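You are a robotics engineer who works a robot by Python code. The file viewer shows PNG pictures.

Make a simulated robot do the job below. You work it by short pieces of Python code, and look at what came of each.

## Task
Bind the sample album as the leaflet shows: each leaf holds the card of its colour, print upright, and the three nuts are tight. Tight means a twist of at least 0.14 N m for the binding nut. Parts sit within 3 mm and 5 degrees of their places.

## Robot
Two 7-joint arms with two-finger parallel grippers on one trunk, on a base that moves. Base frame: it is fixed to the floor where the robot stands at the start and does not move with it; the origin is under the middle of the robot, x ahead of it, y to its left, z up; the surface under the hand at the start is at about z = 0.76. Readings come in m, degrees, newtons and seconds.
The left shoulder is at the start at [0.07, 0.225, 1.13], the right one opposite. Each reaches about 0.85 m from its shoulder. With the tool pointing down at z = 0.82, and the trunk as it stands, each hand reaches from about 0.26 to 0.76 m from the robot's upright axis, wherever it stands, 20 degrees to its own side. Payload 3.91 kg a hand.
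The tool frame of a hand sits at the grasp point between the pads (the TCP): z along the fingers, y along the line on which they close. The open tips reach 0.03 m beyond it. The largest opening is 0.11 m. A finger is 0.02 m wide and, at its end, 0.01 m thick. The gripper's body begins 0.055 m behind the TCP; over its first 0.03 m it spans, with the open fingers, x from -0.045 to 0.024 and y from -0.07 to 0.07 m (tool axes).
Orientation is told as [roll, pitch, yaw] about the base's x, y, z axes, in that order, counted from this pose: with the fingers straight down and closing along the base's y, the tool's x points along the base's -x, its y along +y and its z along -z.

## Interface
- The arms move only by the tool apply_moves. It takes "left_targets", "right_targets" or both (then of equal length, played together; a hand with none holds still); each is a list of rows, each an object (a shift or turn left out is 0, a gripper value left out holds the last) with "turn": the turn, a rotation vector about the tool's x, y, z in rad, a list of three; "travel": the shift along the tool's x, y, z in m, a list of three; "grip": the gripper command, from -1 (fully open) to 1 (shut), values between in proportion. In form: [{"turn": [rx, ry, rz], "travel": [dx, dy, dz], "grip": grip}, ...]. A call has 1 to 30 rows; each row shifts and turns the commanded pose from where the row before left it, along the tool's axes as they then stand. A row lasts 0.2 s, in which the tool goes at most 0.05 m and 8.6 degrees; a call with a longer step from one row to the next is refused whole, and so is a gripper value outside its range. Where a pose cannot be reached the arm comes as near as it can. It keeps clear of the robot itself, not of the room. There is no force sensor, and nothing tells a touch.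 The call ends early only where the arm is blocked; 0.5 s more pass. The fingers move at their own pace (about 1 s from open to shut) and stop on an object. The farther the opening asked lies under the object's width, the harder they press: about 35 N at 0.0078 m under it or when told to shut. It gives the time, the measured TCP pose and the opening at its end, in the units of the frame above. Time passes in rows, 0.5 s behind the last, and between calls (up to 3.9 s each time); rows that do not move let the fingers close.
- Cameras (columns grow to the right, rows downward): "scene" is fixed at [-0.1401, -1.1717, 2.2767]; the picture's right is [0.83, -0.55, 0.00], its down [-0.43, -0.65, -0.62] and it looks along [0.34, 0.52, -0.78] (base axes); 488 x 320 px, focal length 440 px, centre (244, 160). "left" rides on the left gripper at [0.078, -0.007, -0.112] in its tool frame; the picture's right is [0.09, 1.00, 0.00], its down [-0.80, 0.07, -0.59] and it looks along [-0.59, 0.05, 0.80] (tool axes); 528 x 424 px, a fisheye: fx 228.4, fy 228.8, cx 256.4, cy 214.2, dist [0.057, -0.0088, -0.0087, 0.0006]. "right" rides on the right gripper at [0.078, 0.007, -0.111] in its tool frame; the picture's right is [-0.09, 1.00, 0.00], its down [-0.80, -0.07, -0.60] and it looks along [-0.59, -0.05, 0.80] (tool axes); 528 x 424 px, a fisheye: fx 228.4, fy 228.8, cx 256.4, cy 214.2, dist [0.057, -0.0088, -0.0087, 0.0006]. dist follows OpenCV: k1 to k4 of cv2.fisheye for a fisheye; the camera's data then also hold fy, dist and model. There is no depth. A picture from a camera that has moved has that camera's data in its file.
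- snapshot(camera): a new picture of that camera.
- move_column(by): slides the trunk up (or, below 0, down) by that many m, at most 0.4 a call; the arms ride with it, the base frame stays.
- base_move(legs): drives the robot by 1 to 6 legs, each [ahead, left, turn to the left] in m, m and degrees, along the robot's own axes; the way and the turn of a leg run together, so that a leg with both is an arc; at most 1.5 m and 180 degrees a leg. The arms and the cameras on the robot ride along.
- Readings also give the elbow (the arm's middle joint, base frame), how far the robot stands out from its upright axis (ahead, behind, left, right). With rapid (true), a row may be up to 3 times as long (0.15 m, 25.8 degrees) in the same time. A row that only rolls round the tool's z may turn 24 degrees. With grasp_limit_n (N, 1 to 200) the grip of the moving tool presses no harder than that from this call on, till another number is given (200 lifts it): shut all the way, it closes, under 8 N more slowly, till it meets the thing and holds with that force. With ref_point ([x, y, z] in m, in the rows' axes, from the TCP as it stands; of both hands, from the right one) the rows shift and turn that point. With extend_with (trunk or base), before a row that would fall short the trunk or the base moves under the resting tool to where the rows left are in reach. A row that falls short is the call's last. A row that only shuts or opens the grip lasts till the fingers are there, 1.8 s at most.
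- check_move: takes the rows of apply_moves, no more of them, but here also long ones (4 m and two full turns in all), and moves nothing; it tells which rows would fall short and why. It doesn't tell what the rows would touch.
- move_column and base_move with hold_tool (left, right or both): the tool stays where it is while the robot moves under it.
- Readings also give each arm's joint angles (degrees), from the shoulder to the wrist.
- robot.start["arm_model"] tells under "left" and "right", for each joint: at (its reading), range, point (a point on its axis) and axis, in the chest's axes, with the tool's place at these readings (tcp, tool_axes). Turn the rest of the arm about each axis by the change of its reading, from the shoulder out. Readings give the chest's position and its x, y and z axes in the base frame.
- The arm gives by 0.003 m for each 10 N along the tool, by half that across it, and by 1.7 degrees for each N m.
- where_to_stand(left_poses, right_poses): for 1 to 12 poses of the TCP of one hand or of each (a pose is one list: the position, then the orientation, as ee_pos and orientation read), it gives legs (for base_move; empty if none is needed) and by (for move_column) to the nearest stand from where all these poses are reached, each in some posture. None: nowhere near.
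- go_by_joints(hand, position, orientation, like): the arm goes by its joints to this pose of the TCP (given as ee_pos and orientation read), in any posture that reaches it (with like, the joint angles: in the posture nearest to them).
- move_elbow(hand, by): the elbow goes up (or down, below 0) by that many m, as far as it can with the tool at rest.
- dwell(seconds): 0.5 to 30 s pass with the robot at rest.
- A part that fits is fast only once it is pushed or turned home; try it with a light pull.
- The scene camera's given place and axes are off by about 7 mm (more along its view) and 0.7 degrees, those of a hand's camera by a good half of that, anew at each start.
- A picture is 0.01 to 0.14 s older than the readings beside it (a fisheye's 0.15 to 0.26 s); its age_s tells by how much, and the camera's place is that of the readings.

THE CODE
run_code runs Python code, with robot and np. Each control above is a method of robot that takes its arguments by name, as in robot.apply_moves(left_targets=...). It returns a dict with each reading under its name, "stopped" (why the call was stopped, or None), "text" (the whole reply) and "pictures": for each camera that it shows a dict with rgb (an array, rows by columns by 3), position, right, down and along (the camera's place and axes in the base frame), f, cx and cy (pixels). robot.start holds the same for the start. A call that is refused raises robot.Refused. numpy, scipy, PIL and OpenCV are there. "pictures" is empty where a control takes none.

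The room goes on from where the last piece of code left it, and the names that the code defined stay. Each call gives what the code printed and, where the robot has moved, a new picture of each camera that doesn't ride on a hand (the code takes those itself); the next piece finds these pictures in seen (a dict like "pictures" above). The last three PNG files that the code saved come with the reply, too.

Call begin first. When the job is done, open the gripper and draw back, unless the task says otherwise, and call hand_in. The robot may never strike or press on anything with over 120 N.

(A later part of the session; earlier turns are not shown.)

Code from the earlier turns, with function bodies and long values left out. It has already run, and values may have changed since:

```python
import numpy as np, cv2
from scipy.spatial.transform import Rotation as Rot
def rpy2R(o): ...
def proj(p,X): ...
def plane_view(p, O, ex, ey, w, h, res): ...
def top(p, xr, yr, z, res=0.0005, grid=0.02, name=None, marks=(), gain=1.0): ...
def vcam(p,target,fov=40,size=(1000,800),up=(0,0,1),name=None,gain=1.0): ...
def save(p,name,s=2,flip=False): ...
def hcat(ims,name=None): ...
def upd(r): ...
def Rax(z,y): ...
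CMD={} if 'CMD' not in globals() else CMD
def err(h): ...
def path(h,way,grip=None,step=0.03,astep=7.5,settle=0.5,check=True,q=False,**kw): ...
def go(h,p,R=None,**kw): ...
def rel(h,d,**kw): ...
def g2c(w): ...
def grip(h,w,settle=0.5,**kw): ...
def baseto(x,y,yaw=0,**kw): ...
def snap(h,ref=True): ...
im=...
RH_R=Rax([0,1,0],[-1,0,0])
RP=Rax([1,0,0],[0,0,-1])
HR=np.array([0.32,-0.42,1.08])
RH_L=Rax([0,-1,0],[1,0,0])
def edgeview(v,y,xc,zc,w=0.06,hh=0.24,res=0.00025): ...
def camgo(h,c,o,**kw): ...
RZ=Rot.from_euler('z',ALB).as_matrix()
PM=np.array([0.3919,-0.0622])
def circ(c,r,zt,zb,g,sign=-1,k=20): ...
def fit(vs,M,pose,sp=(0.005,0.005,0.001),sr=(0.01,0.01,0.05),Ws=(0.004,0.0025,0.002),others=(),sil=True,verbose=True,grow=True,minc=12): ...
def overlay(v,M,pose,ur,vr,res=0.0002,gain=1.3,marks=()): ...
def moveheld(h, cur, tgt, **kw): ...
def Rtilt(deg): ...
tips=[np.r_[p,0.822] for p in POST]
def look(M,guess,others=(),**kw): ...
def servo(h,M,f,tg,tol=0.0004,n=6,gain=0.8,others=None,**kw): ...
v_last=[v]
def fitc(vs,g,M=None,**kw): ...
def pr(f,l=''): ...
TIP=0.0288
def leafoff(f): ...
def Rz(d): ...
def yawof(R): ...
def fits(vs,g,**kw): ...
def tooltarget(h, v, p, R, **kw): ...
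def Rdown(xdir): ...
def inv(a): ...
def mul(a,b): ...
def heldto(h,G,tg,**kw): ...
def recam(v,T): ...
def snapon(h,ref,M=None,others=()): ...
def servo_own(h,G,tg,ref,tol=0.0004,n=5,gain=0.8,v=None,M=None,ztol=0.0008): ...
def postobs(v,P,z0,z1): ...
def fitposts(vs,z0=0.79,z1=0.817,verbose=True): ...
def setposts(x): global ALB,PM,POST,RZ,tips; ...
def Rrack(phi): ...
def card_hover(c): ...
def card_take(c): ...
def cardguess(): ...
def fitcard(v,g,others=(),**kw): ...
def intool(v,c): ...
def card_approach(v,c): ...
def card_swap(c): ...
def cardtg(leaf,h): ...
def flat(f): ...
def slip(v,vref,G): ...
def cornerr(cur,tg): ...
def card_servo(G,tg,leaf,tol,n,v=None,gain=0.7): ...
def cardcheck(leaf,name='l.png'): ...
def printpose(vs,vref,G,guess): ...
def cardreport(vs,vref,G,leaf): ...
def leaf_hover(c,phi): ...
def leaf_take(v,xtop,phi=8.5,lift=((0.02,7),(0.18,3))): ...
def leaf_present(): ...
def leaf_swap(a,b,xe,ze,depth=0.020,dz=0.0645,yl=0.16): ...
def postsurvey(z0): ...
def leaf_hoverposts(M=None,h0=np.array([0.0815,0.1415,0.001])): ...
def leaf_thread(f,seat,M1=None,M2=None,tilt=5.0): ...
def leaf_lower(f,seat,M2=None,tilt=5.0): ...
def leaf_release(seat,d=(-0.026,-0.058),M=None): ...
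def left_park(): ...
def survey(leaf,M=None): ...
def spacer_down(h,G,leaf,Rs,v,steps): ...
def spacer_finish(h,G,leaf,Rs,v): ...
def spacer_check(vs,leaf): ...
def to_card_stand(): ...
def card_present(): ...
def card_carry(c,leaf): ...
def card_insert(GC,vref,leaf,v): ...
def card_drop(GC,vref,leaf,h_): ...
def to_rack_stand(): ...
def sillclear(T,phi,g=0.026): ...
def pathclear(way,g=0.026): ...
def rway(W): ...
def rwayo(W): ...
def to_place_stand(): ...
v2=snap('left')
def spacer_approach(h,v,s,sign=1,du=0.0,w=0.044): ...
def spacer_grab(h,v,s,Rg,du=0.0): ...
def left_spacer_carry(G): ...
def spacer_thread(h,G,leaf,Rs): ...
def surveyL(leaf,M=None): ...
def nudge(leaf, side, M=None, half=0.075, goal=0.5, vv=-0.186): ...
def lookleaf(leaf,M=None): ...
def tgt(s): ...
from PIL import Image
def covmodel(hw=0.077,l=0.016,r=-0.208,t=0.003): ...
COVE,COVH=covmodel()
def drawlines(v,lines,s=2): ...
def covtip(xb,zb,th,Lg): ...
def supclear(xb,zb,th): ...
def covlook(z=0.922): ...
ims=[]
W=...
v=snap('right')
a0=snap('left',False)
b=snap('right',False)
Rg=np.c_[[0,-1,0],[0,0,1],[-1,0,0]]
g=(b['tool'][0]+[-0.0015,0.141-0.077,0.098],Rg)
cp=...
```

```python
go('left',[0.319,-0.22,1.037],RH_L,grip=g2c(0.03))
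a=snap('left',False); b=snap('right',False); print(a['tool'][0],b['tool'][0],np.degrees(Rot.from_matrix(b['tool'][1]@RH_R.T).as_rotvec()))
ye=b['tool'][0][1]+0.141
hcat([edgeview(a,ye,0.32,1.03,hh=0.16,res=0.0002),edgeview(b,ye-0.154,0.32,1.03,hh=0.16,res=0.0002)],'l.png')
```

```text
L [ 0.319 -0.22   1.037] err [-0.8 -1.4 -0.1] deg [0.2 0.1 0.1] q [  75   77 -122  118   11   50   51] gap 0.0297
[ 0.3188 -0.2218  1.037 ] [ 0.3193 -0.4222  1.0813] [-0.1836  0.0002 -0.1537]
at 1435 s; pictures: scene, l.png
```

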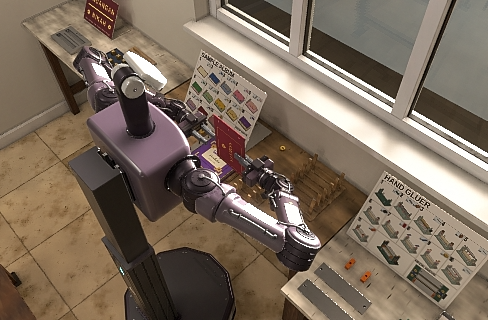

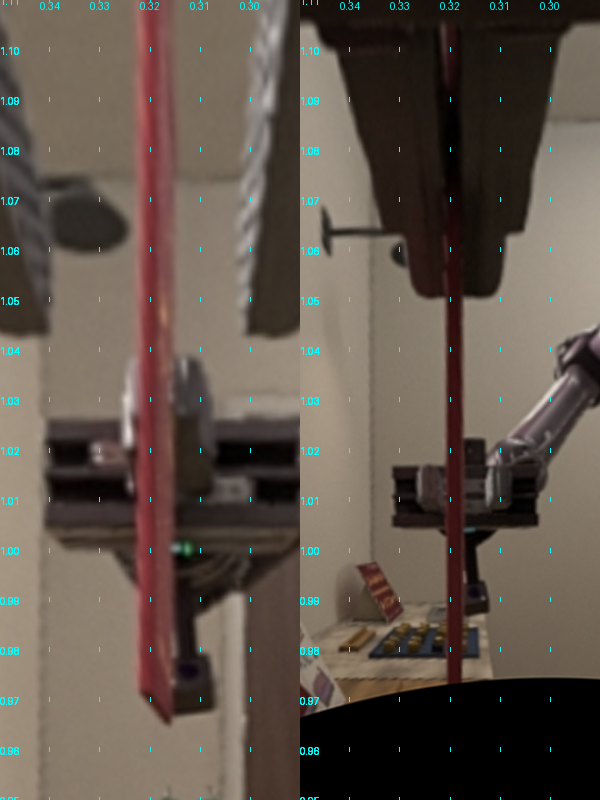

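```python
leaf_swap(a,b,0.3208,0.971,yl=0.141)
to_place_stand()
COV=COVE+COVH
v,f=leaf_hoverposts(COV,h0=np.array([0.0835,0.1435,0.0015]))
```

```text
yaw -0.5676151840507396
L [ 0.321  -0.2694  1.0355] err [ 0.8 -0.8 -1.3] deg [-0.1  0.1 -0.2] q [  72   69 -120  119   14   43   52] gap 0.0297
grip left 0.0 -> 0.002 err [ 0.9 -0.8 -1.3] [-0.1  0.2  0. ]
grip right 0.025 -> 0.0253 err [ 1.4 -2.4  1. ] [-0.2  0.1 -0.2]
R [ 0.32 -0.49  1.08] err [ 0.6 -1.2  1.1] deg [-0.2  0.1 -0.2] q [  84   88 -122  121    1   58   53] gap 0.0253
R [ 0.42 -0.56  1.04] err [ 1.3 -1.5 -0.1] deg [ 0.   0.2 -0.2] q [ 118   49 -122  112  -74   13    0] gap 0.1099
base [-0.0714 -0.2118 -0.2   ] chest [-0.0656 -0.2101  1.289 ]
chest [-0.0658 -0.2103  1.2457]
L [ 0.307 -0.203  0.85 ] err [ 0.3 -1.  -0.8] deg [-0.   0.  -0.2] q [-12  10 -67  90  70  12 100] gap 0.002
R [ 0.3354 -0.12    0.9085] err [ 0.4  0.2 -0.7] deg [-0.   0.1  0. ] q [ 100   -7 -114   87  -66   11   34] gap 0.1099
fit [ 0.3952 -0.0581  0.8524] rot [-0.24  0.02  0.  ] EF:0.10(26,0.19) EL:0.44(28,0.08) EN:0.26(47,0.12) ER:0.34(19,0.09) H0:-0.14(20,0.67) H1:0.04(20,0.13) H2:0.03(19,0.32)
at 1460 s; pictures: scene, l.png, r.png
```

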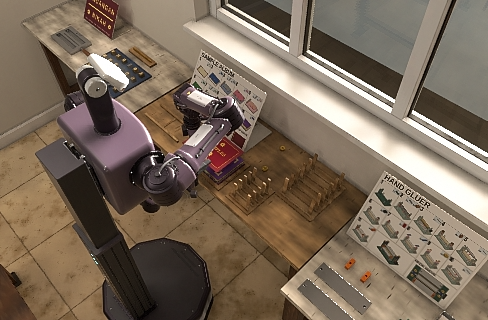

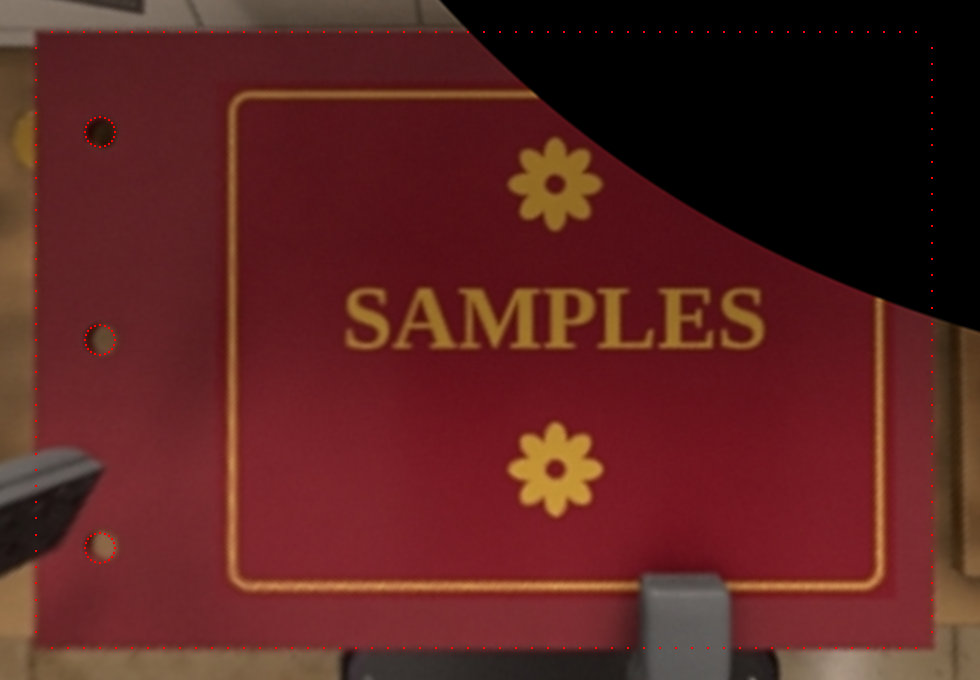

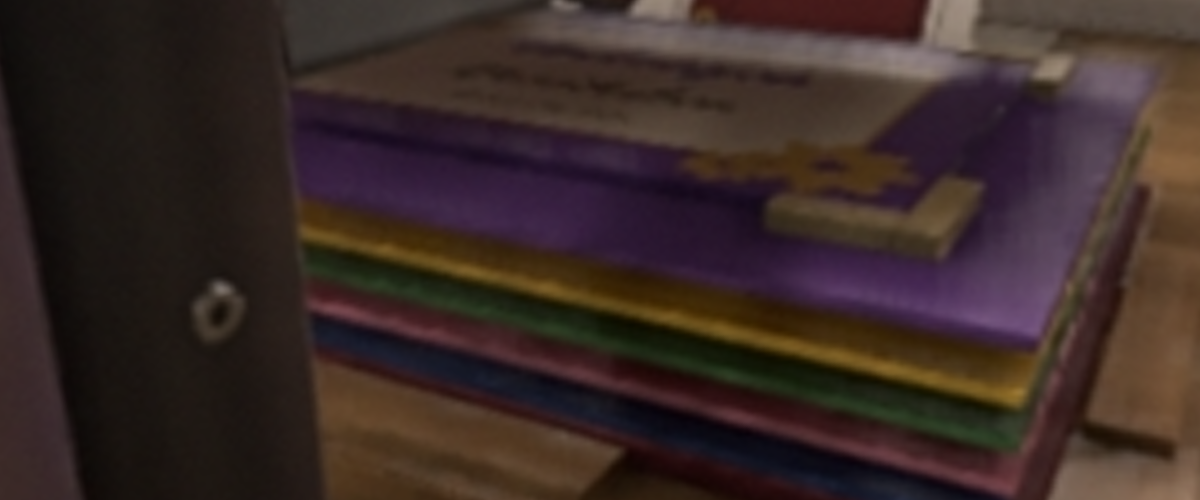

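```python
vs=[v]
for c,o in [([0.40,-0.15,1.02],[0,0,120]),([0.38,-0.20,1.02],[0,0,90])]:
    camgo('right',c,o,q=True); vs.append(snap('right'))
for q in vs:
    print(q['nref'],end=' '); ff=fit([q],COV,f,others=[(CMD['left'],0.001)],sp=(0.003,0.003,0.003),sr=(0.02,0.02,0.02),Ws=(0.003,0.002))
f=fit(vs,COV,f,others=[(CMD['left'],0.001)],sp=(0.003,0.003,0.003),sr=(0.02,0.02,0.02),Ws=(0.003,0.002))
overlay(vs[2],COV,f,(-0.085,0.085),(-0.22,0.025),res=0.00025,gain=1).save('l.png')
```

```text
19 fit [ 0.3952 -0.0581  0.8524] rot [-0.24  0.02  0.  ] EF:0.11(26,0.19) EL:0.44(28,0.07) EN:0.27(47,0.11) ER:0.33(19,0.08) H0:-0.13(20,0.66) H1:0.04(20,0.13) H2:0.04(19,0.30)
29 fit [ 0.3954 -0.0576  0.8516] rot [-0.31  0.08  0.04] EF:0.43(32,0.10) EL:0.54(32,0.11) EN:0.48(42,0.10) H0:-0.02(20,0.18) H1:-0.13(20,0.15) H2:0.09(20,0.32)
12 fit [ 0.3951 -0.0584  0.8523] rot [-0.23  0.24  0.04] EF:0.33(39,0.08) EL:0.41(37,0.22) EN:0.31(33,0.23) ER:-0.26(2,0.09) H0:0.39(19,0.68) H1:0.04(20,0.32) H2:0.08(20,0.26)
fit [ 0.3953 -0.0578  0.8516] rot [-0.31  0.13  0.01] EF:0.48(97,0.16) EL:0.62(97,0.17) EN:0.52(122,0.22) ER:0.82(22,0.14) H0:0.10(58,0.35) H1:-0.05(60,0.21) H2:-0.02(59,0.27)
at 1464 s; pictures: scene, l.png
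```

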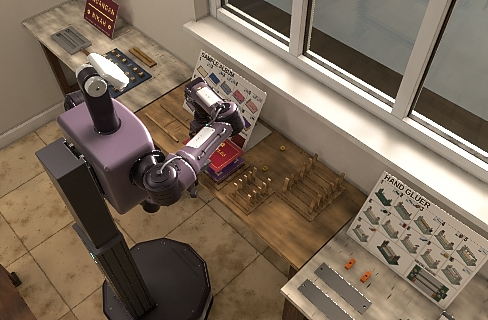

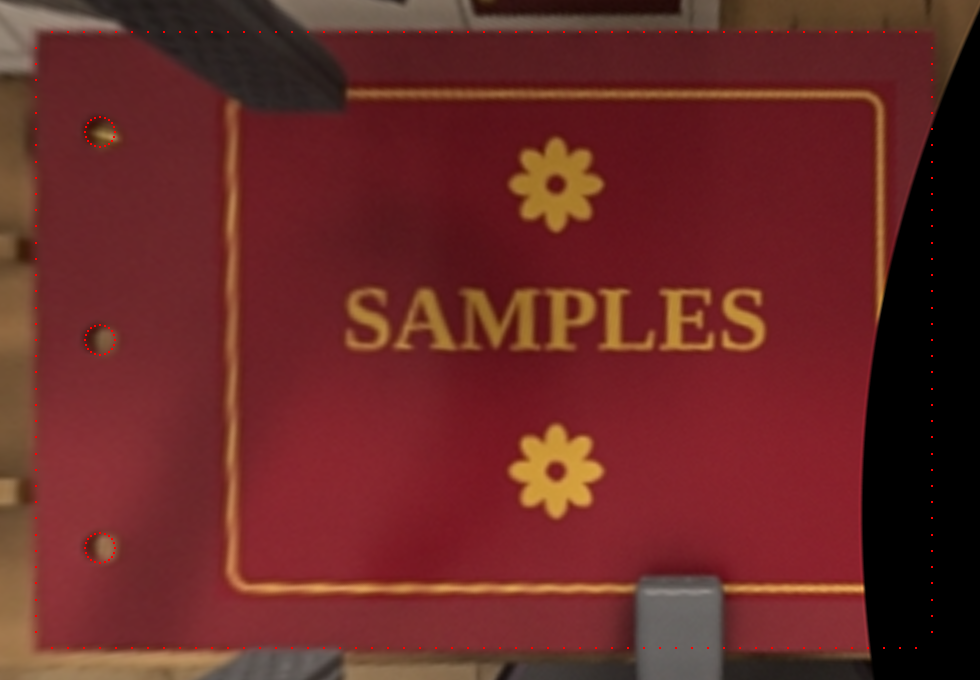

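```python
COVE,COVH=covmodel(0.0775,0.0165,-0.2087); COV=COVE+COVH
tilt=5.0
tg=(np.r_[PM,0.832],Rtilt(tilt)); moveheld('left',f,tg,step=0.01,astep=2)
camgo('right',[0.40,-0.15,1.02],[0,0,140],q=True)
v,f=look(COV,tg,[(CMD['left'],0.001)]); v_last[0]=v
for z,tol,n in [(0.8275,0.0005,5),(0.8235,0.0006,3),(0.8195,0.0007,2),(0.815,0.0007,1)]:
    tg=(np.r_[PM,z],Rtilt(tilt)); v,f=servo('left',COV if z>0.825 else COVE,f,tg,tol=tol,n=n,gain=0.7)
    if np.abs(f[0]-tg[0]).max()>0.0016: print('HELD UP?'); break
overlay(v,COV,f,(-0.085,0.085),(-0.22,0.025),res=0.00025,gain=1,marks=tips).save('l.png')
overlay(v,COV,f,(-0.07,0.07),(-0.02,0.025),res=0.00012,gain=1.3,marks=tips).save('r.png')
```

```text
L [ 0.3037 -0.2077  0.8421] err [ 1.2  1.1 -0.2] deg [ 0.1  0.2 -0.2] q [-13   8 -66  87  70  13 106] gap 0.002
fit [ 0.391  -0.0618  0.8317] rot [-5.15  0.06  0.65] EF:0.22(26,0.42) EL:0.13(37,0.16) EN:0.13(47,0.08) ER:-0.21(7,0.23) H0:0.02(20,0.22) H1:0.22(20,0.40) H2:0.09(20,0.30)
 n 23 off [-1.01 -0.23  0.97] [ 0.08  0.12 -0.02] err [-1.1  0.1 -0.4]
 n 23 off [ 0.02 -0.07  0.59] [ 0.21  0.08 -0.04] err [1.4 0.8 1.5]
 n 23 off [ 0.23 -0.54 -0.34] [0.19 0.01 0.01] err [-0.5 -0.4  0.3]
 n 23 off [-0.53  0.15 -0.34] [-0.05 -0.33 -0.13] err [ 0.2 -0.  -0.6]
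 n 23 off [ 0.16 -0.41  0.2 ] [-0.32 -0.23 -0.  ] err [-0.2 -0.1  0.9]
at 1474 s; pictures: scene, l.png, r.png
```

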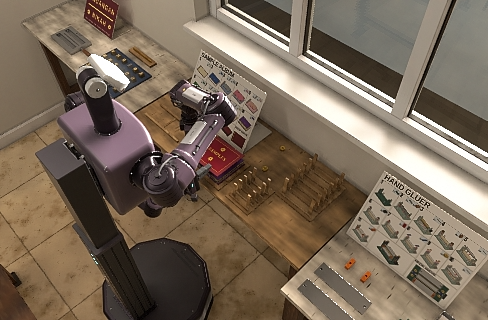

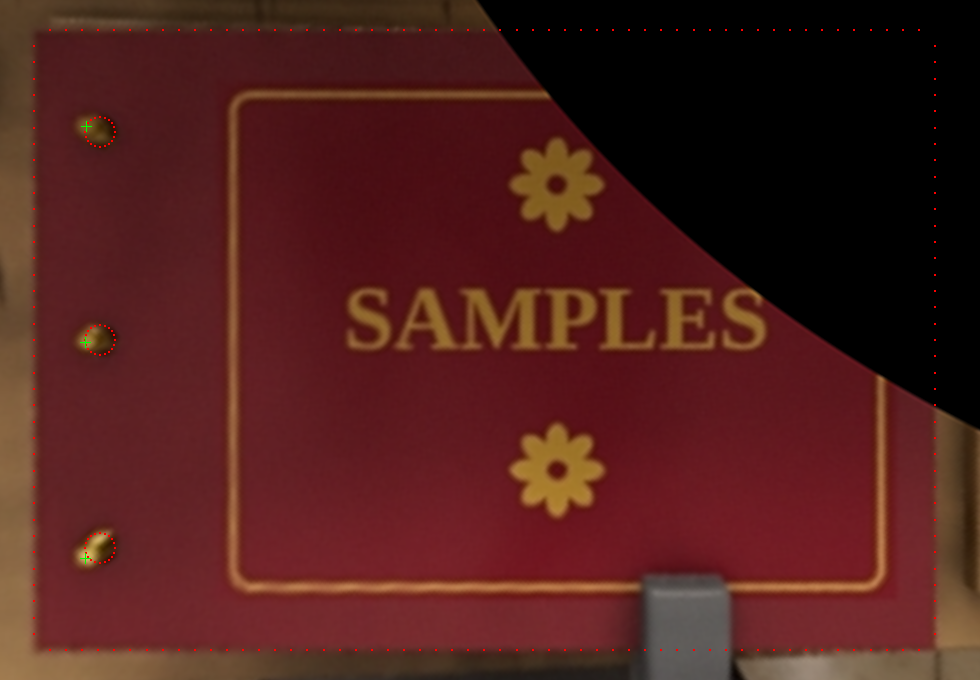

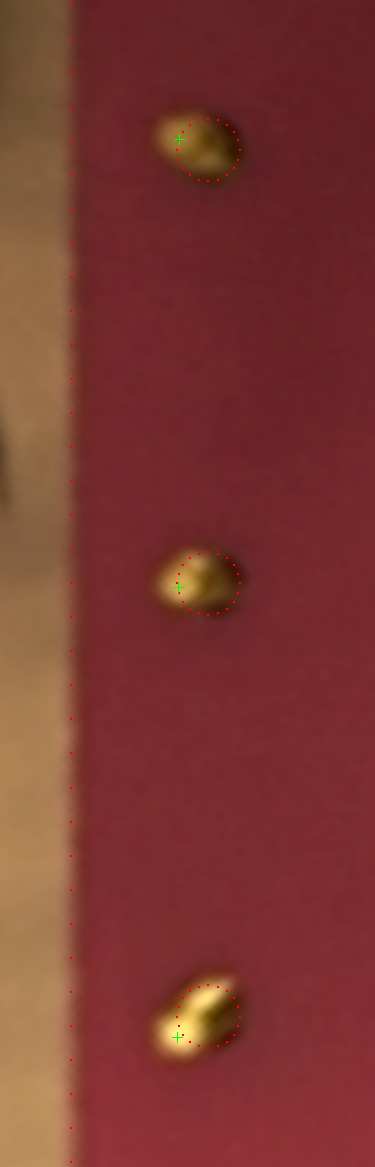

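```python
tilt=4.0
for z,tol,n in [(0.8142,0.00035,5),(0.8100,0.0008,1)]:
    tg=(np.r_[PM,z],Rtilt(tilt)); v,f=servo('left',COVE,f,tg,tol=tol,n=n,gain=0.6)
print(f[0],err('left'))
a=snap('left'); print('tcp',a['tool'][0]); vcam(a,[0.34,-0.19,0.805],55,(1200,500),name='r.png',gain=1.3)
overlay(v,COV,f,(-0.07,0.07),(-0.02,0.025),res=0.00012,gain=1.3,marks=tips).save('l.png')
```

```text
n 23 off [ 0.15 -0.54 -0.58] [-0.15  0.32  0.11] err [ 0.1 -0.4 -0.3]
 n 23 off [-0.41  0.06  0.13] [0.01 0.28 0.12] err [-0.2 -0.4 -0.1]
 n 23 off [-0.06 -0.22 -0.24] [-0.06 -0.3   0.11] err [ 0.9 -0.8 -0.9]
 n 23 off [-0.21  0.75 -0.02] [-0.09 -0.16  0.01] err [ 0.3 -0.2 -0.4]
[ 0.3904 -0.0612  0.81  ] (array([ 0.2961, -0.1872, -0.3689]), array([-0.205 ,  0.0289, -0.1441]))
tcp [ 0.3042 -0.2074  0.8175]
at 1478 s; pictures: scene, r.png, l.png
```

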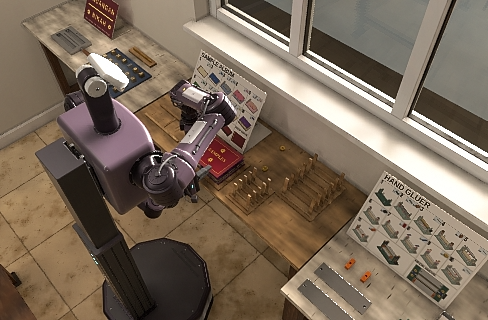

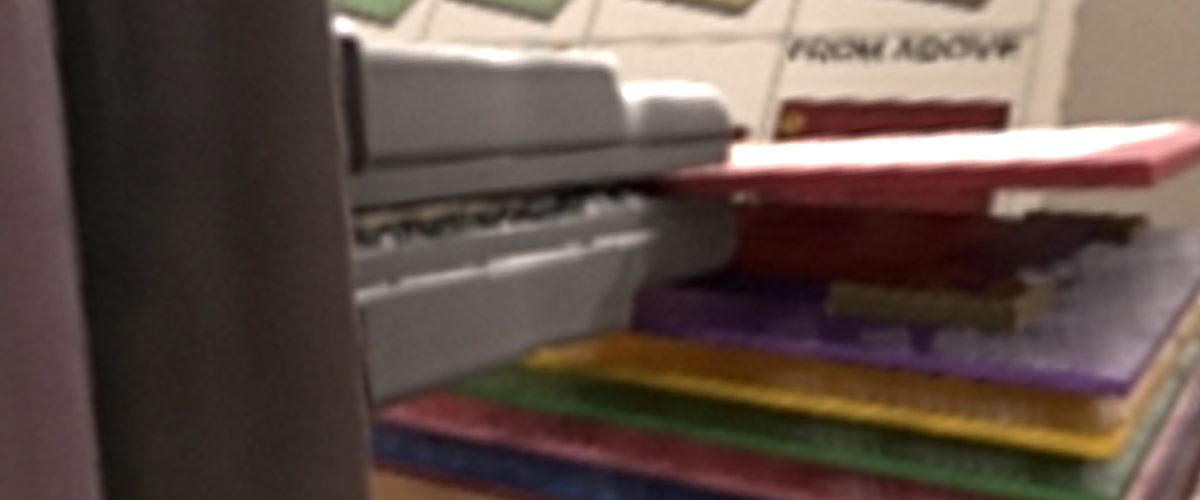

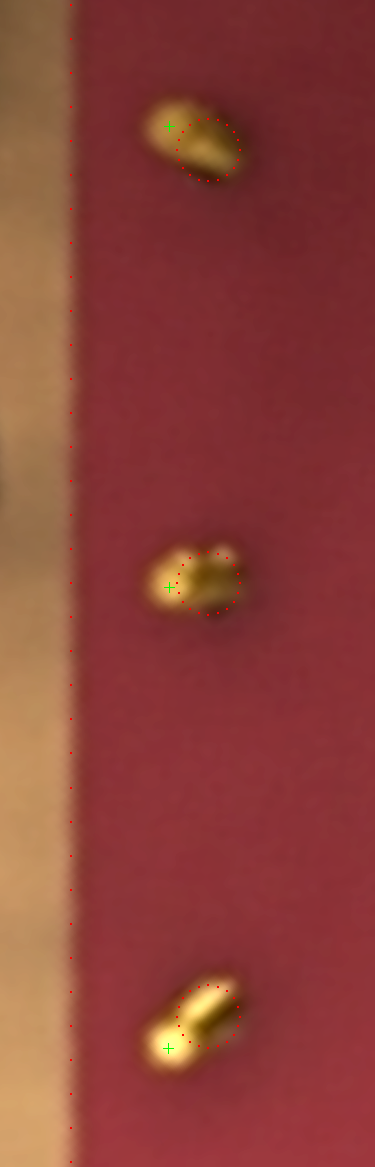

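```python
vs,f=leaf_release(0.8082,M=COVE)
```

```text
grip left 0.008 -> 0.0081 err [ 0.5 -0.4 -0.1] [-0.2  0.  -0.1]
L [ 0.2779 -0.2644  0.8175] err [-0.8  0.6 -0.9] deg [-0.2  0.  -0.1] q [-16  -4 -64  73  70  22 106] gap 0.008
L [ 0.2379 -0.2644  0.8175] err [-0.7 -1.9 -0.2] deg [-0.2  0.  -0.1] q [-22  -4 -64  75  70  28 105] gap 0.008
  holes [ 0.5 -0.1] centre [ 0.6 -0.1] free [ 0.8 -0.1] z 0.8084 rot [-0.06 -0.15  0.1 ]
at 1487 s; pictures: scene, r.png, l.png
```

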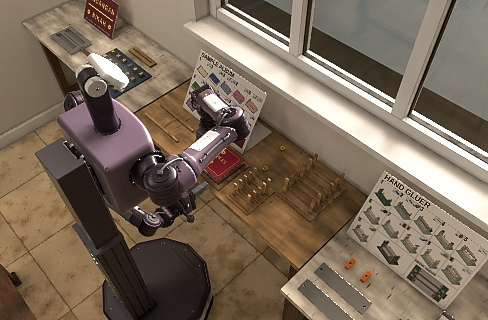

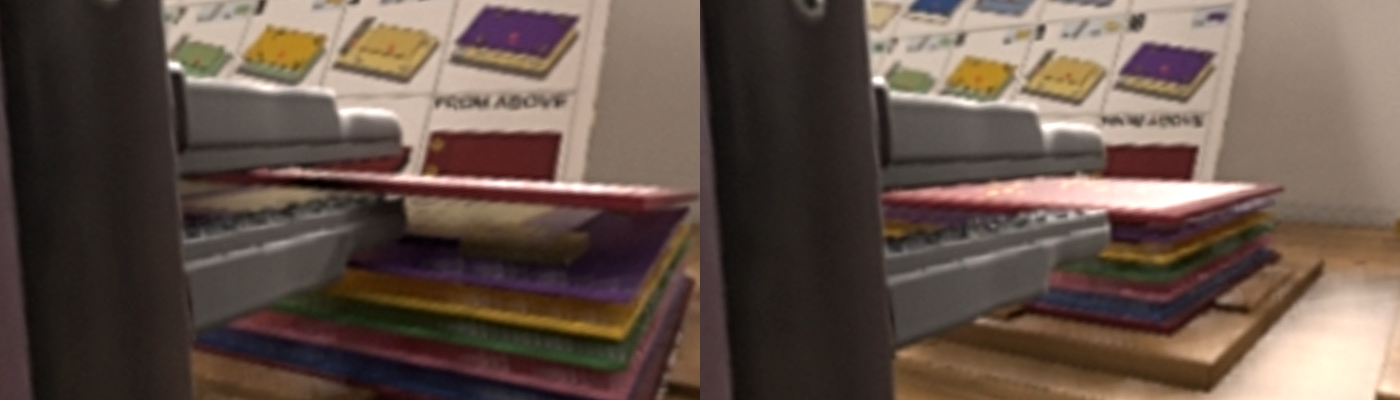

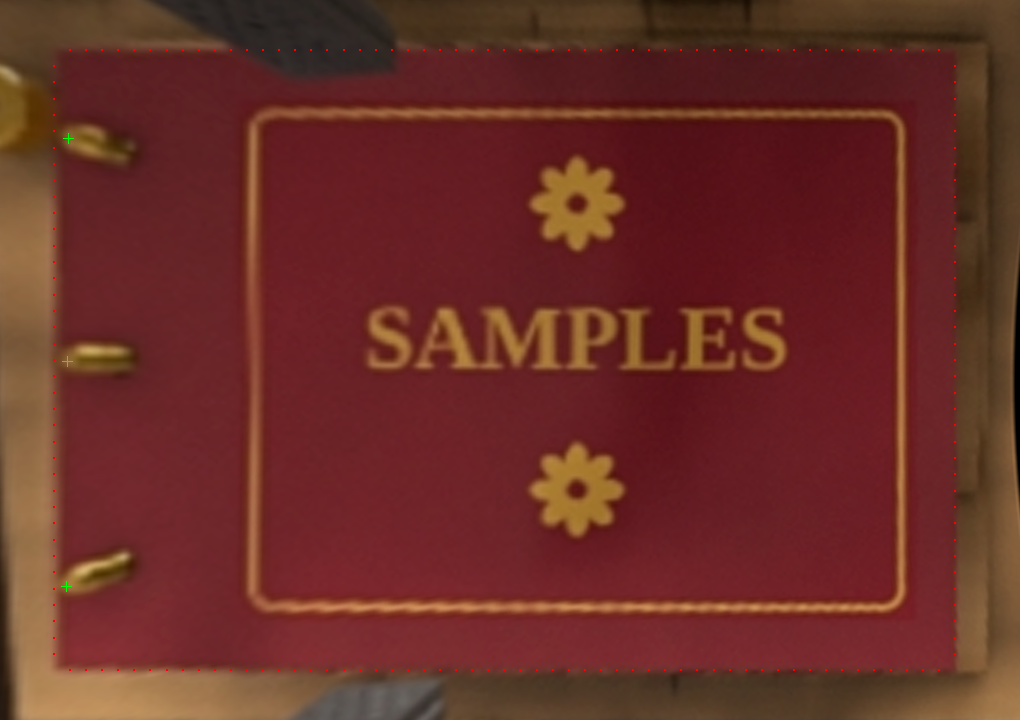

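```python
cover=flat(f)
go('right',[0.40,-0.22,0.97],[0,0,95],q=True)
sv=[]
for y in (-0.17,-0.10,-0.02):
    go('left',[0.268,y,0.806],RZ@RP,q=True); sv.append(snap('left'))
ims=[plane_view(q,[0.315,yy,0.795],[0,-1,0],[0,0,-1],0.11,0.07,0.0002) for q,yy in zip(sv[::-1],(-0.085,-0.165,-0.235))]
Image.fromarray(np.clip(np.hstack(ims)*1.3,0,255).astype('uint8')).save('r.png'); save(sv[2],'l.png',2,True)
```

```text
at 1494 s; pictures: scene, r.png, l.png
```

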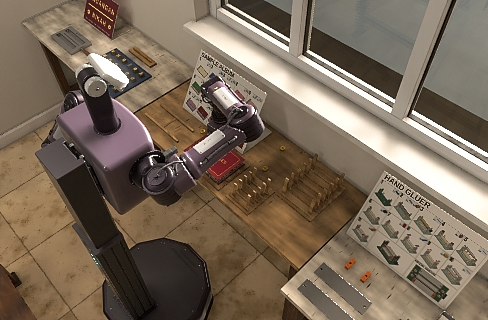

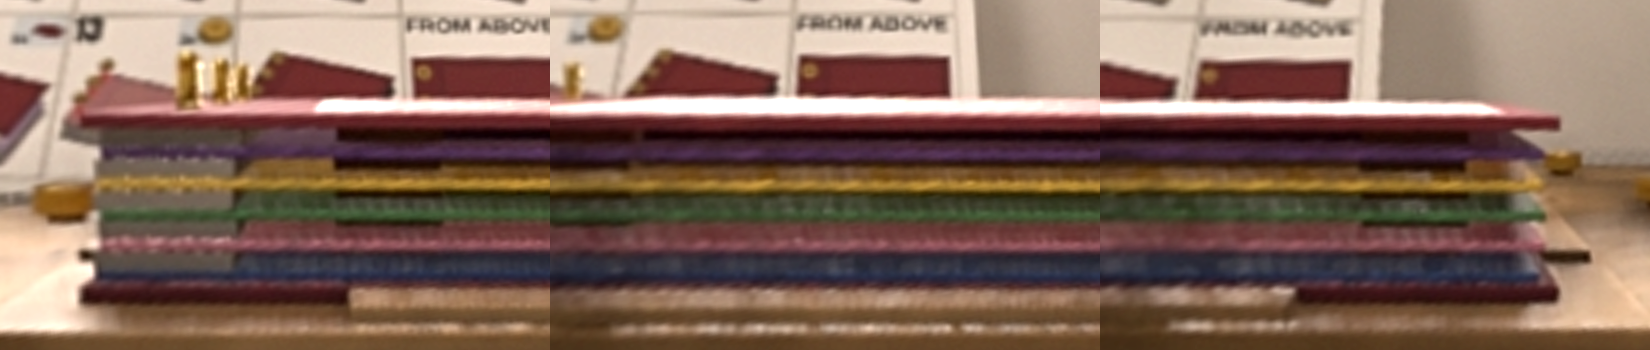

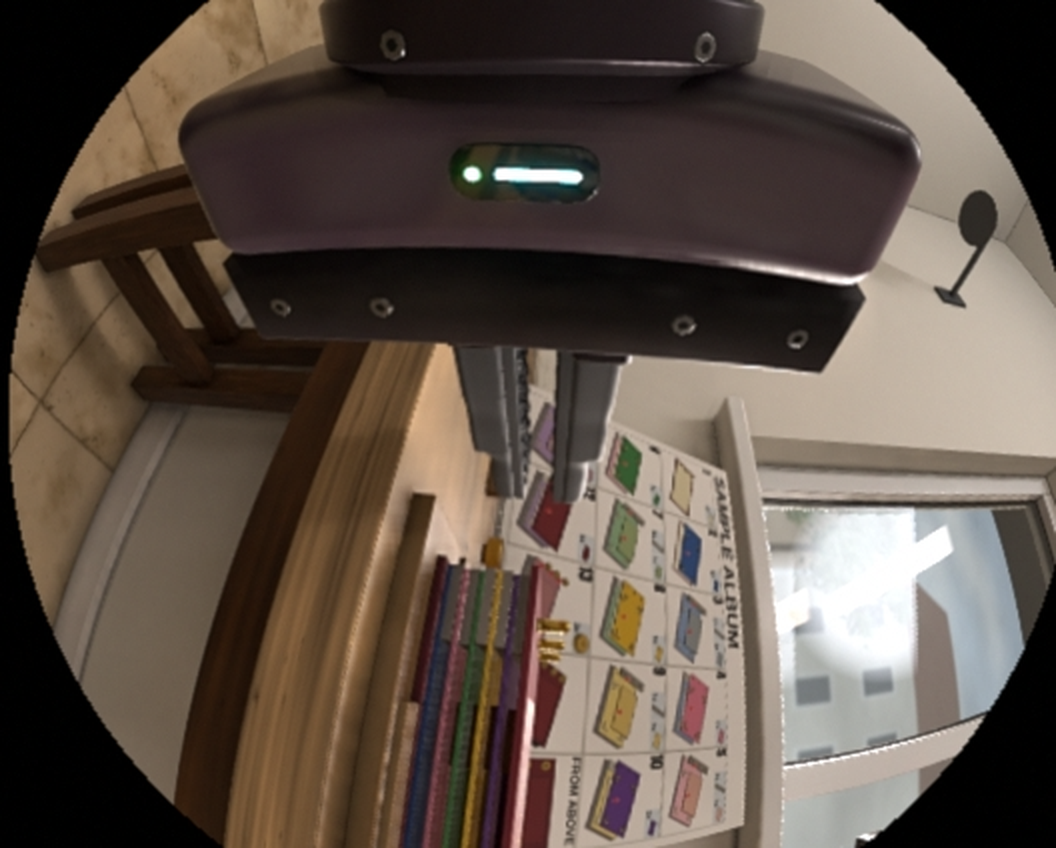

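```python
go('left',[0.268,0.075,0.80],RZ@RP,q=True); a=snap('left')
i1=vcam(a,[0.465,0.009,0.766],12,(600,400),gain=1.3)['rgb']
path('right',[([0.39,-0.30,0.95],[0,0,90]),([0.39,-0.37,0.89],rpy2R([25,0,0])@rpy2R([0,0,90]))],q=True); v=snap('right')
im=plane_view(v,[0.392,-0.268,0.79],[1,0,0],[0,0,-1],0.2,0.07,0.00016); Image.fromarray(np.clip(im*1.6,0,255).astype('uint8')).save('r.png'); print(v['position'])
go('right',[0.39,-0.30,0.95],[0,0,90],q=True)
go('right',[0.40,-0.05,0.93],rpy2R([0,0,20]),q=True); v2=snap('right'); save(v2,'t.png',2,True)
i2=vcam(v2,[0.53,-0.03,0.81],38,(800,400),gain=1.3)['rgb']
hcat([i1,i2],'l.png')
```

```text
CHECK right hand would fall short: row 12, 13, 14, 15, 16, 17, 18, 19, 20, 21, 22, 23, 24, 25, 26 (row 12: joint 3, 5 at its end (1 is at the shoulder); short by 0.004 m and 7.0 degrees; the last pose is in reach with the trunk moved by -0.15 m; with extend_with the robot looks for a place from which the rows are in reach)
Traceback (most recent call last):
  File "code167", line 3, in <module>
    path('right',[([0.39,-0.30,0.95],[0,0,90]),([0.39,-0.37,0.89],rpy2R([25,0,0])@rpy2R([0,0,90]))],q=True); v=snap('right')
    ~~~~^^^^^^^^^^^^^^^^^^^^^^^^^^^^^^^^^^^^^^^^^^^^^^^^^^^^^^^^^^^^^^^^^^^^^^^^^^^^^^^^^^^^^^^^^^^^^^^^^^^
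RuntimeError: not reachable
at 1496 s; pictures: scene
```

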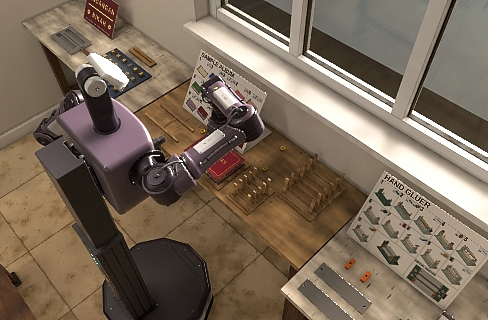

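```python
path('right',[([0.39,-0.30,0.95],[0,0,90]),([0.39,-0.35,0.90],Rax([0,0.5,-0.87],[-1,0,0]))],q=True); v=snap('right')
im=plane_view(v,[0.392,-0.268,0.79],[1,0,0],[0,0,-1],0.2,0.07,0.00016); Image.fromarray(np.clip(im*1.6,0,255).astype('uint8')).save('r.png'); print(v['position'])
go('right',[0.39,-0.25,0.95],[0,0,90],q=True)
go('right',[0.39,-0.05,0.93],[0,0,30],q=True); v2=snap('right'); save(v2,'t.png',2,True)
i2=vcam(v2,[0.53,-0.03,0.81],38,(800,400),gain=1.3)['rgb']
hcat([i1,i2],'l.png')
```

```text
[ 0.3873 -0.4744  0.9556]
CHECK right hand would fall short: row 8 (row 8: the arm would meet the robot's body; short by 0.005 m and 2.0 degrees; another posture of the arm reaches the last pose; with extend_with the robot looks for a place from which the rows are in reach)
Traceback (most recent call last):
  File "code168", line 4, in <module>
    go('right',[0.39,-0.05,0.93],[0,0,30],q=True); v2=snap('right'); save(v2,'t.png',2,True)
    ~~^^^^^^^^^^^^^^^^^^^^^^^^^^^^^^^^^^^^^^^^^^^
RuntimeError: not reachable
at 1500 s; pictures: scene, r.png
```

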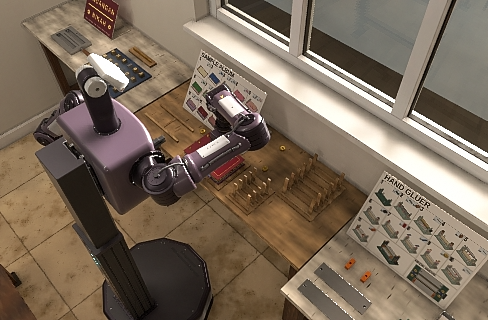

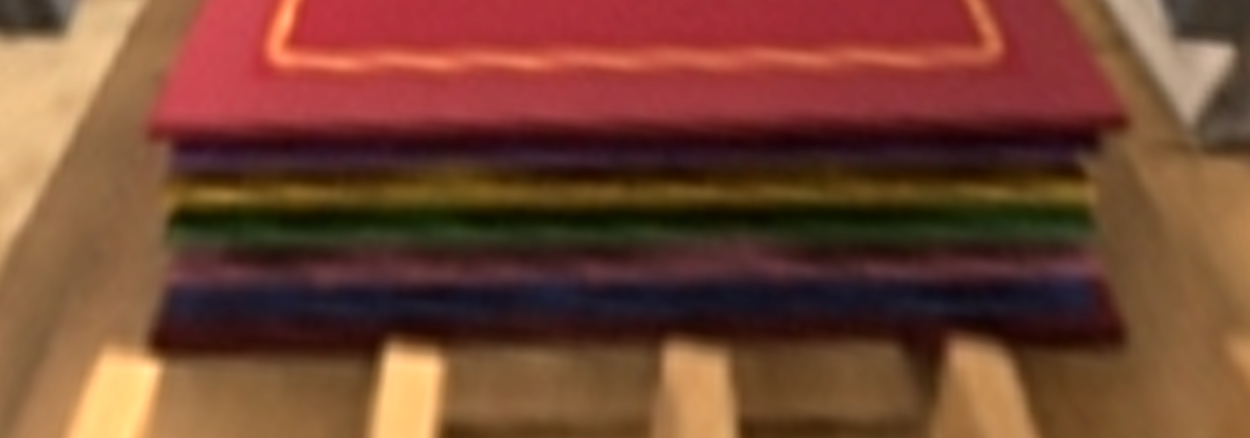

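```python
Image.fromarray(np.array(i1)).save('r.png')
go('left',[0.22,-0.12,0.88],RZ@RP,q=True)
baseto(-0.05,-0.03)
print(CMD['right'][0],CMD['left'][0])
go('right',[0.44,-0.005,0.87],[0,0,90]); v=snap('right'); save(v,'l.png',2,True)
top(v,(0.42,0.52),(-0.05,0.06),0.771,0.00012,0.01,'t.png',gain=1.2)
```

```text
base [-0.0507 -0.0248  0.2   ] chest [-0.0457 -0.0289  1.2407]
[ 0.4102 -0.0659  0.9483] [0.2406 0.0638 0.8819]
R [ 0.44  -0.005  0.87 ] err [-0.  -2.9  0.1] deg [0.1 0.1 0.1] q [  93    2 -116   76  -65    9   75] gap 0.1099
at 1508 s; pictures: scene, r.png, l.png, t.png
```

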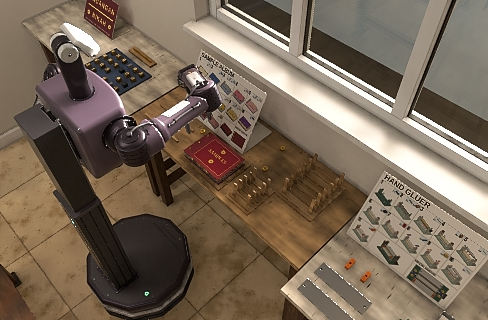

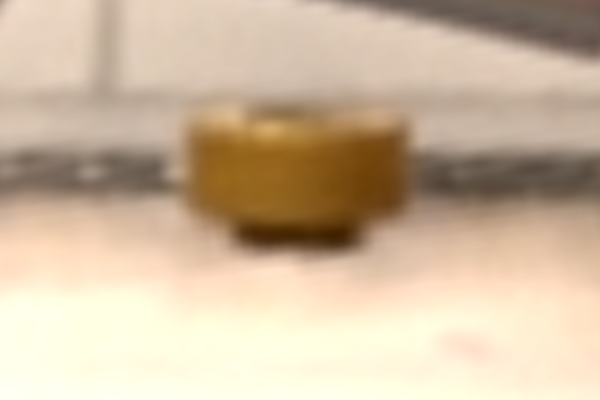

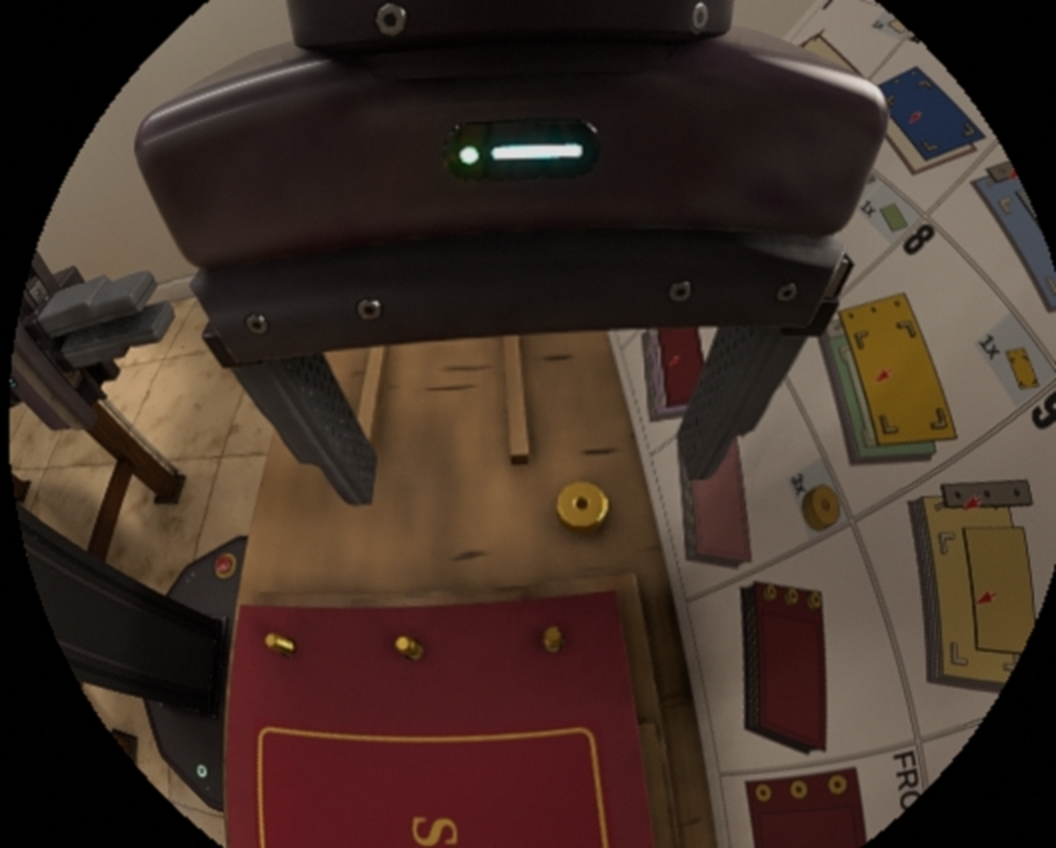

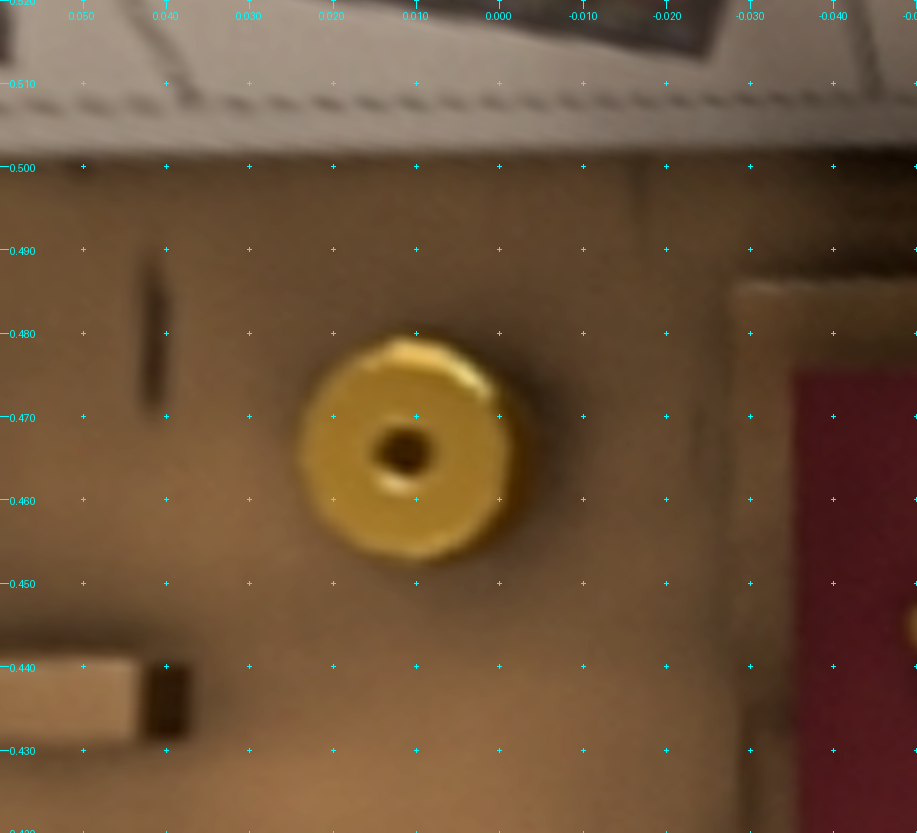

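```python
NUTO=circ((0,0),0.012,-0.0007,-0.010,'O',sign=1,k=36); NUTH=circ((0,0),0.003,-0.0005,-0.013,'H',sign=-1,k=20)
nv=[v]
go('right',[0.464,0.011,0.825],[0,0,90],grip=g2c(0.036)); upd(robot.dwell(seconds=0.5)); nv.append(snap('right'))
go('right',[0.455,0.011,0.825],[0,0,125]); nv.append(snap('right'))
go('right',[0.464,0.011,0.825],[0,0,60]); nv.append(snap('right'))
print([q['nref'] for q in nv])
ims=[]
for q in nv:
    n=fit([q],NUTO+NUTH,(np.array([0.4655,0.010,0.774]),np.eye(3)),sp=(0.003,0.003,0.0001),sr=(1e-4,1e-4,1e-4),Ws=(0.002,0.0015,0.001),sil=False,minc=8)
    ims.append(overlay(q,NUTO+NUTH,n,(-0.02,0.02),(-0.02,0.02),res=0.0001,gain=1.2))
hcat(ims,'r.png'); save(nv[1],'l.png',2,True)
```

```text
R [0.464 0.011 0.825] err [-1.8 -1.8  0.2] deg [ 0.1 -0.2  0.1] q [  87   -5 -120   61  -62   11   70] gap 0.0366
R [0.455 0.011 0.825] err [ 0.1  0.6 -0.3] deg [-0.1  0.2  0.1] q [  90   -7 -126   64  -57   15   41] gap 0.0366
R [0.464 0.011 0.825] err [ 1.3 -0.3 -0.2] deg [-0.   0.1  0.2] q [  81   -4 -110   57  -69    3   93] gap 0.0366
[17, 9, 12, 7]
fit [0.4655 0.0102 0.774 ] rot [-0. -0. -0.] H:0.02(20,0.05) O:0.28(36,0.18)
fit [0.4653 0.0101 0.774 ] rot [-0. -0.  0.] H:-0.14(20,0.19) O:0.21(36,0.22)
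fit [0.4648 0.0102 0.774 ] rot [-0.  0. -0.] H:-0.24(20,0.14) O:0.08(36,0.18)
fit [0.4652 0.01   0.774 ] rot [ 0. -0.  0.] H:-0.10(20,0.11) O:0.29(36,0.18)
at 1514 s; pictures: scene, r.png, l.png
```

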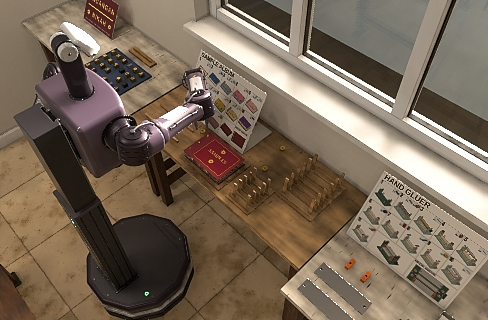

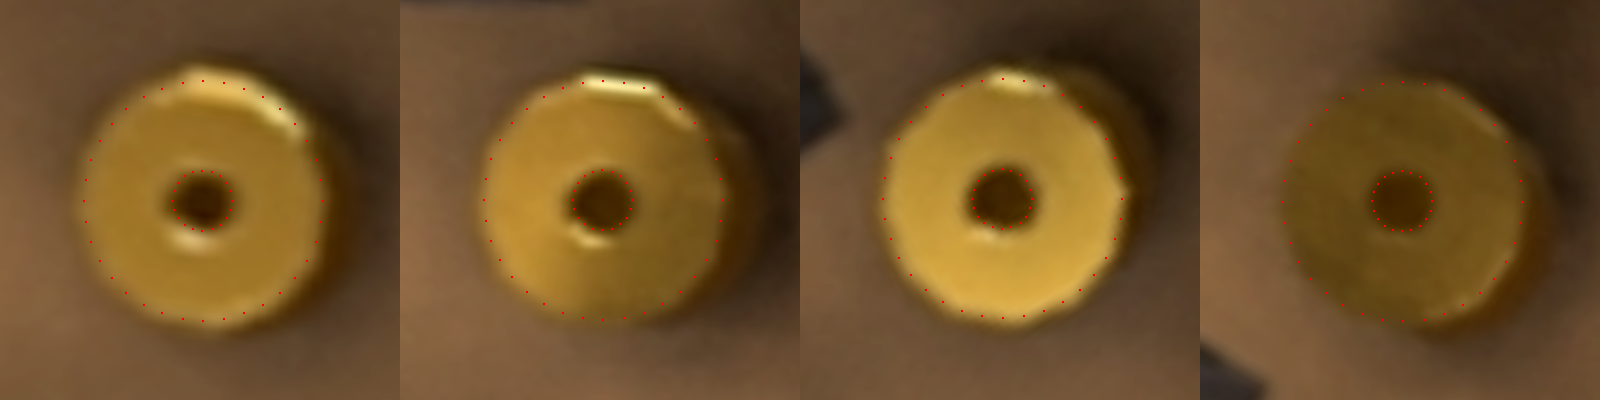

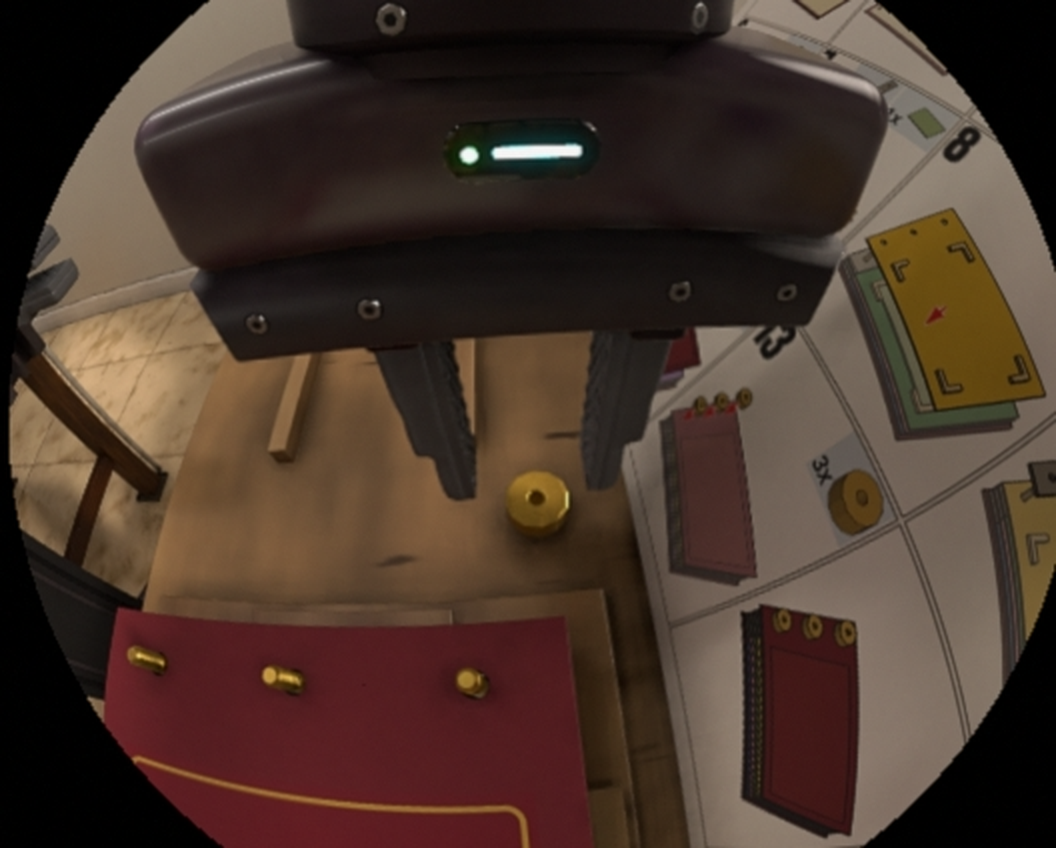

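```python
import cv2
from scipy.ndimage import map_coordinates, gaussian_filter1d
def fitnut(q,c,sz=0.0001,Ws=(0.002,0.0015,0.001),R=None,verbose=False):
    return fit([q],NUTO+NUTH,(np.array(c,float),np.eye(3) if R is None else R),sp=(0.003,0.003,sz),sr=(1e-4,1e-4,1e-4),Ws=Ws,sil=False,minc=8,verbose=verbose)[0]
def nutphase(q,c):
    th=np.radians(np.arange(0,360,2.5)); r=np.arange(0.0105,0.0140,0.00005)
    X=np.array(c)+np.stack([np.outer(np.cos(th),r),np.outer(np.sin(th),r),np.full((len(th),len(r)),-0.0007)],-1)
    uv=proj(q,X); im=q['rgb'].astype(float); Y=im[...,0]*0.5+im[...,1]-im[...,2]*1.2
    P=map_coordinates(Y,[uv[...,1],uv[...,0]],order=3); D=-gaussian_filter1d(P,4,axis=1,order=1)
    w=np.maximum(D-0.5*D.max(1,keepdims=True),0); rr=(w*r).sum(1)/np.maximum(w.sum(1),1e-9); rr=np.where(w.sum(1)>0,rr,0.012)
    rr=np.clip(rr-gaussian_filter1d(rr,6,mode='wrap'),-0.0004,0.0004); z=(rr*np.exp(12j*th)).mean()
    return (np.degrees(np.angle(z))/12+15)%30, abs(z)*2000   # direction of a flat's normal, amplitude mm
for q in nv:
    c=fitnut(q,[0.4652,0.0101,0.774]); print(np.round(c,4),nutphase(q,c))
```

```text
[0.4655 0.0102 0.774 ] (np.float64(20.28415152875405), np.float64(0.08139835965463607))
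[0.4653 0.0101 0.774 ] (np.float64(20.890506333341587), np.float64(0.1384212783163108))
[0.4648 0.0102 0.774 ] (np.float64(19.751891551201986), np.float64(0.13114354582043938))
[0.4652 0.01   0.774 ] (np.float64(24.93237356941456), np.float64(0.06427991283452492))
at 1514 s; pictures: none, as the robot has not moved
```

```python
NZ=0.774
def nut_pick(c,yaw,w=0.034,F=12):
    R=rpy2R([0,0,yaw]); v=snap('right'); c=fitnut(v,c,Ws=(0.004,0.002,0.001))
    for dz in (0.012,0.002,0.0):
        for k in range(3):
            tooltarget('right',v,np.r_[c[:2],NZ-0.0097+TIP+dz],R,grip=g2c(w),step=0.008,q=True)
            v=snap('right'); c=fitnut(v,c); d=v['tool'][1].T@(c-v['tool'][0])*1000; print('nut in tool',np.round(d,2))
            if dz>0.005 or (np.abs(d[:2]).max()<(0.8 if dz else 0.6)): break
    grip('right',0.0,grasp_limit_n=F); upd(robot.dwell(seconds=0.5))
    v=snap('right'); c=fitnut(v,c); G=v['tool'][1].T@(c-v['tool'][0]); print('held',np.round(G*1000,2),'gap',v['gap'])
    rel('right',[0,0,0.03],step=0.006,q=True)
    v2=snap('right'); c2=fitnut(v2,v2['tool'][0]+v2['tool'][1]@G); G2=v2['tool'][1].T@(c2-v2['tool'][0]); print('lifted',np.round(G2*1000,2),'gap',v2['gap'])
    hcat([overlay(q,NUTO+NUTH,(cc,np.eye(3)),(-0.03,0.03),(-0.03,0.03),res=0.0001,gain=1.2) for q,cc in((v,c),(v2,c2))],'r.png')
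    return G2
GN=nut_pick([0.4652,0.0101,NZ],80.5)
```

```text
nut in tool [-0.64 -0.15 31.65]
nut in tool [-0.53  0.06 21.28]
nut in tool [-0.09 -0.12 19.15]
grip right 0.0 -> 0.0235 err [-0.3 -1.5  1.8] [-0.3  0.   0. ]
held [ 0.37 -0.54 18.92] gap 0.0235
lifted [ 0.19 -0.43 18.92] gap 0.0235
at 1523 s; pictures: scene, r.png
```

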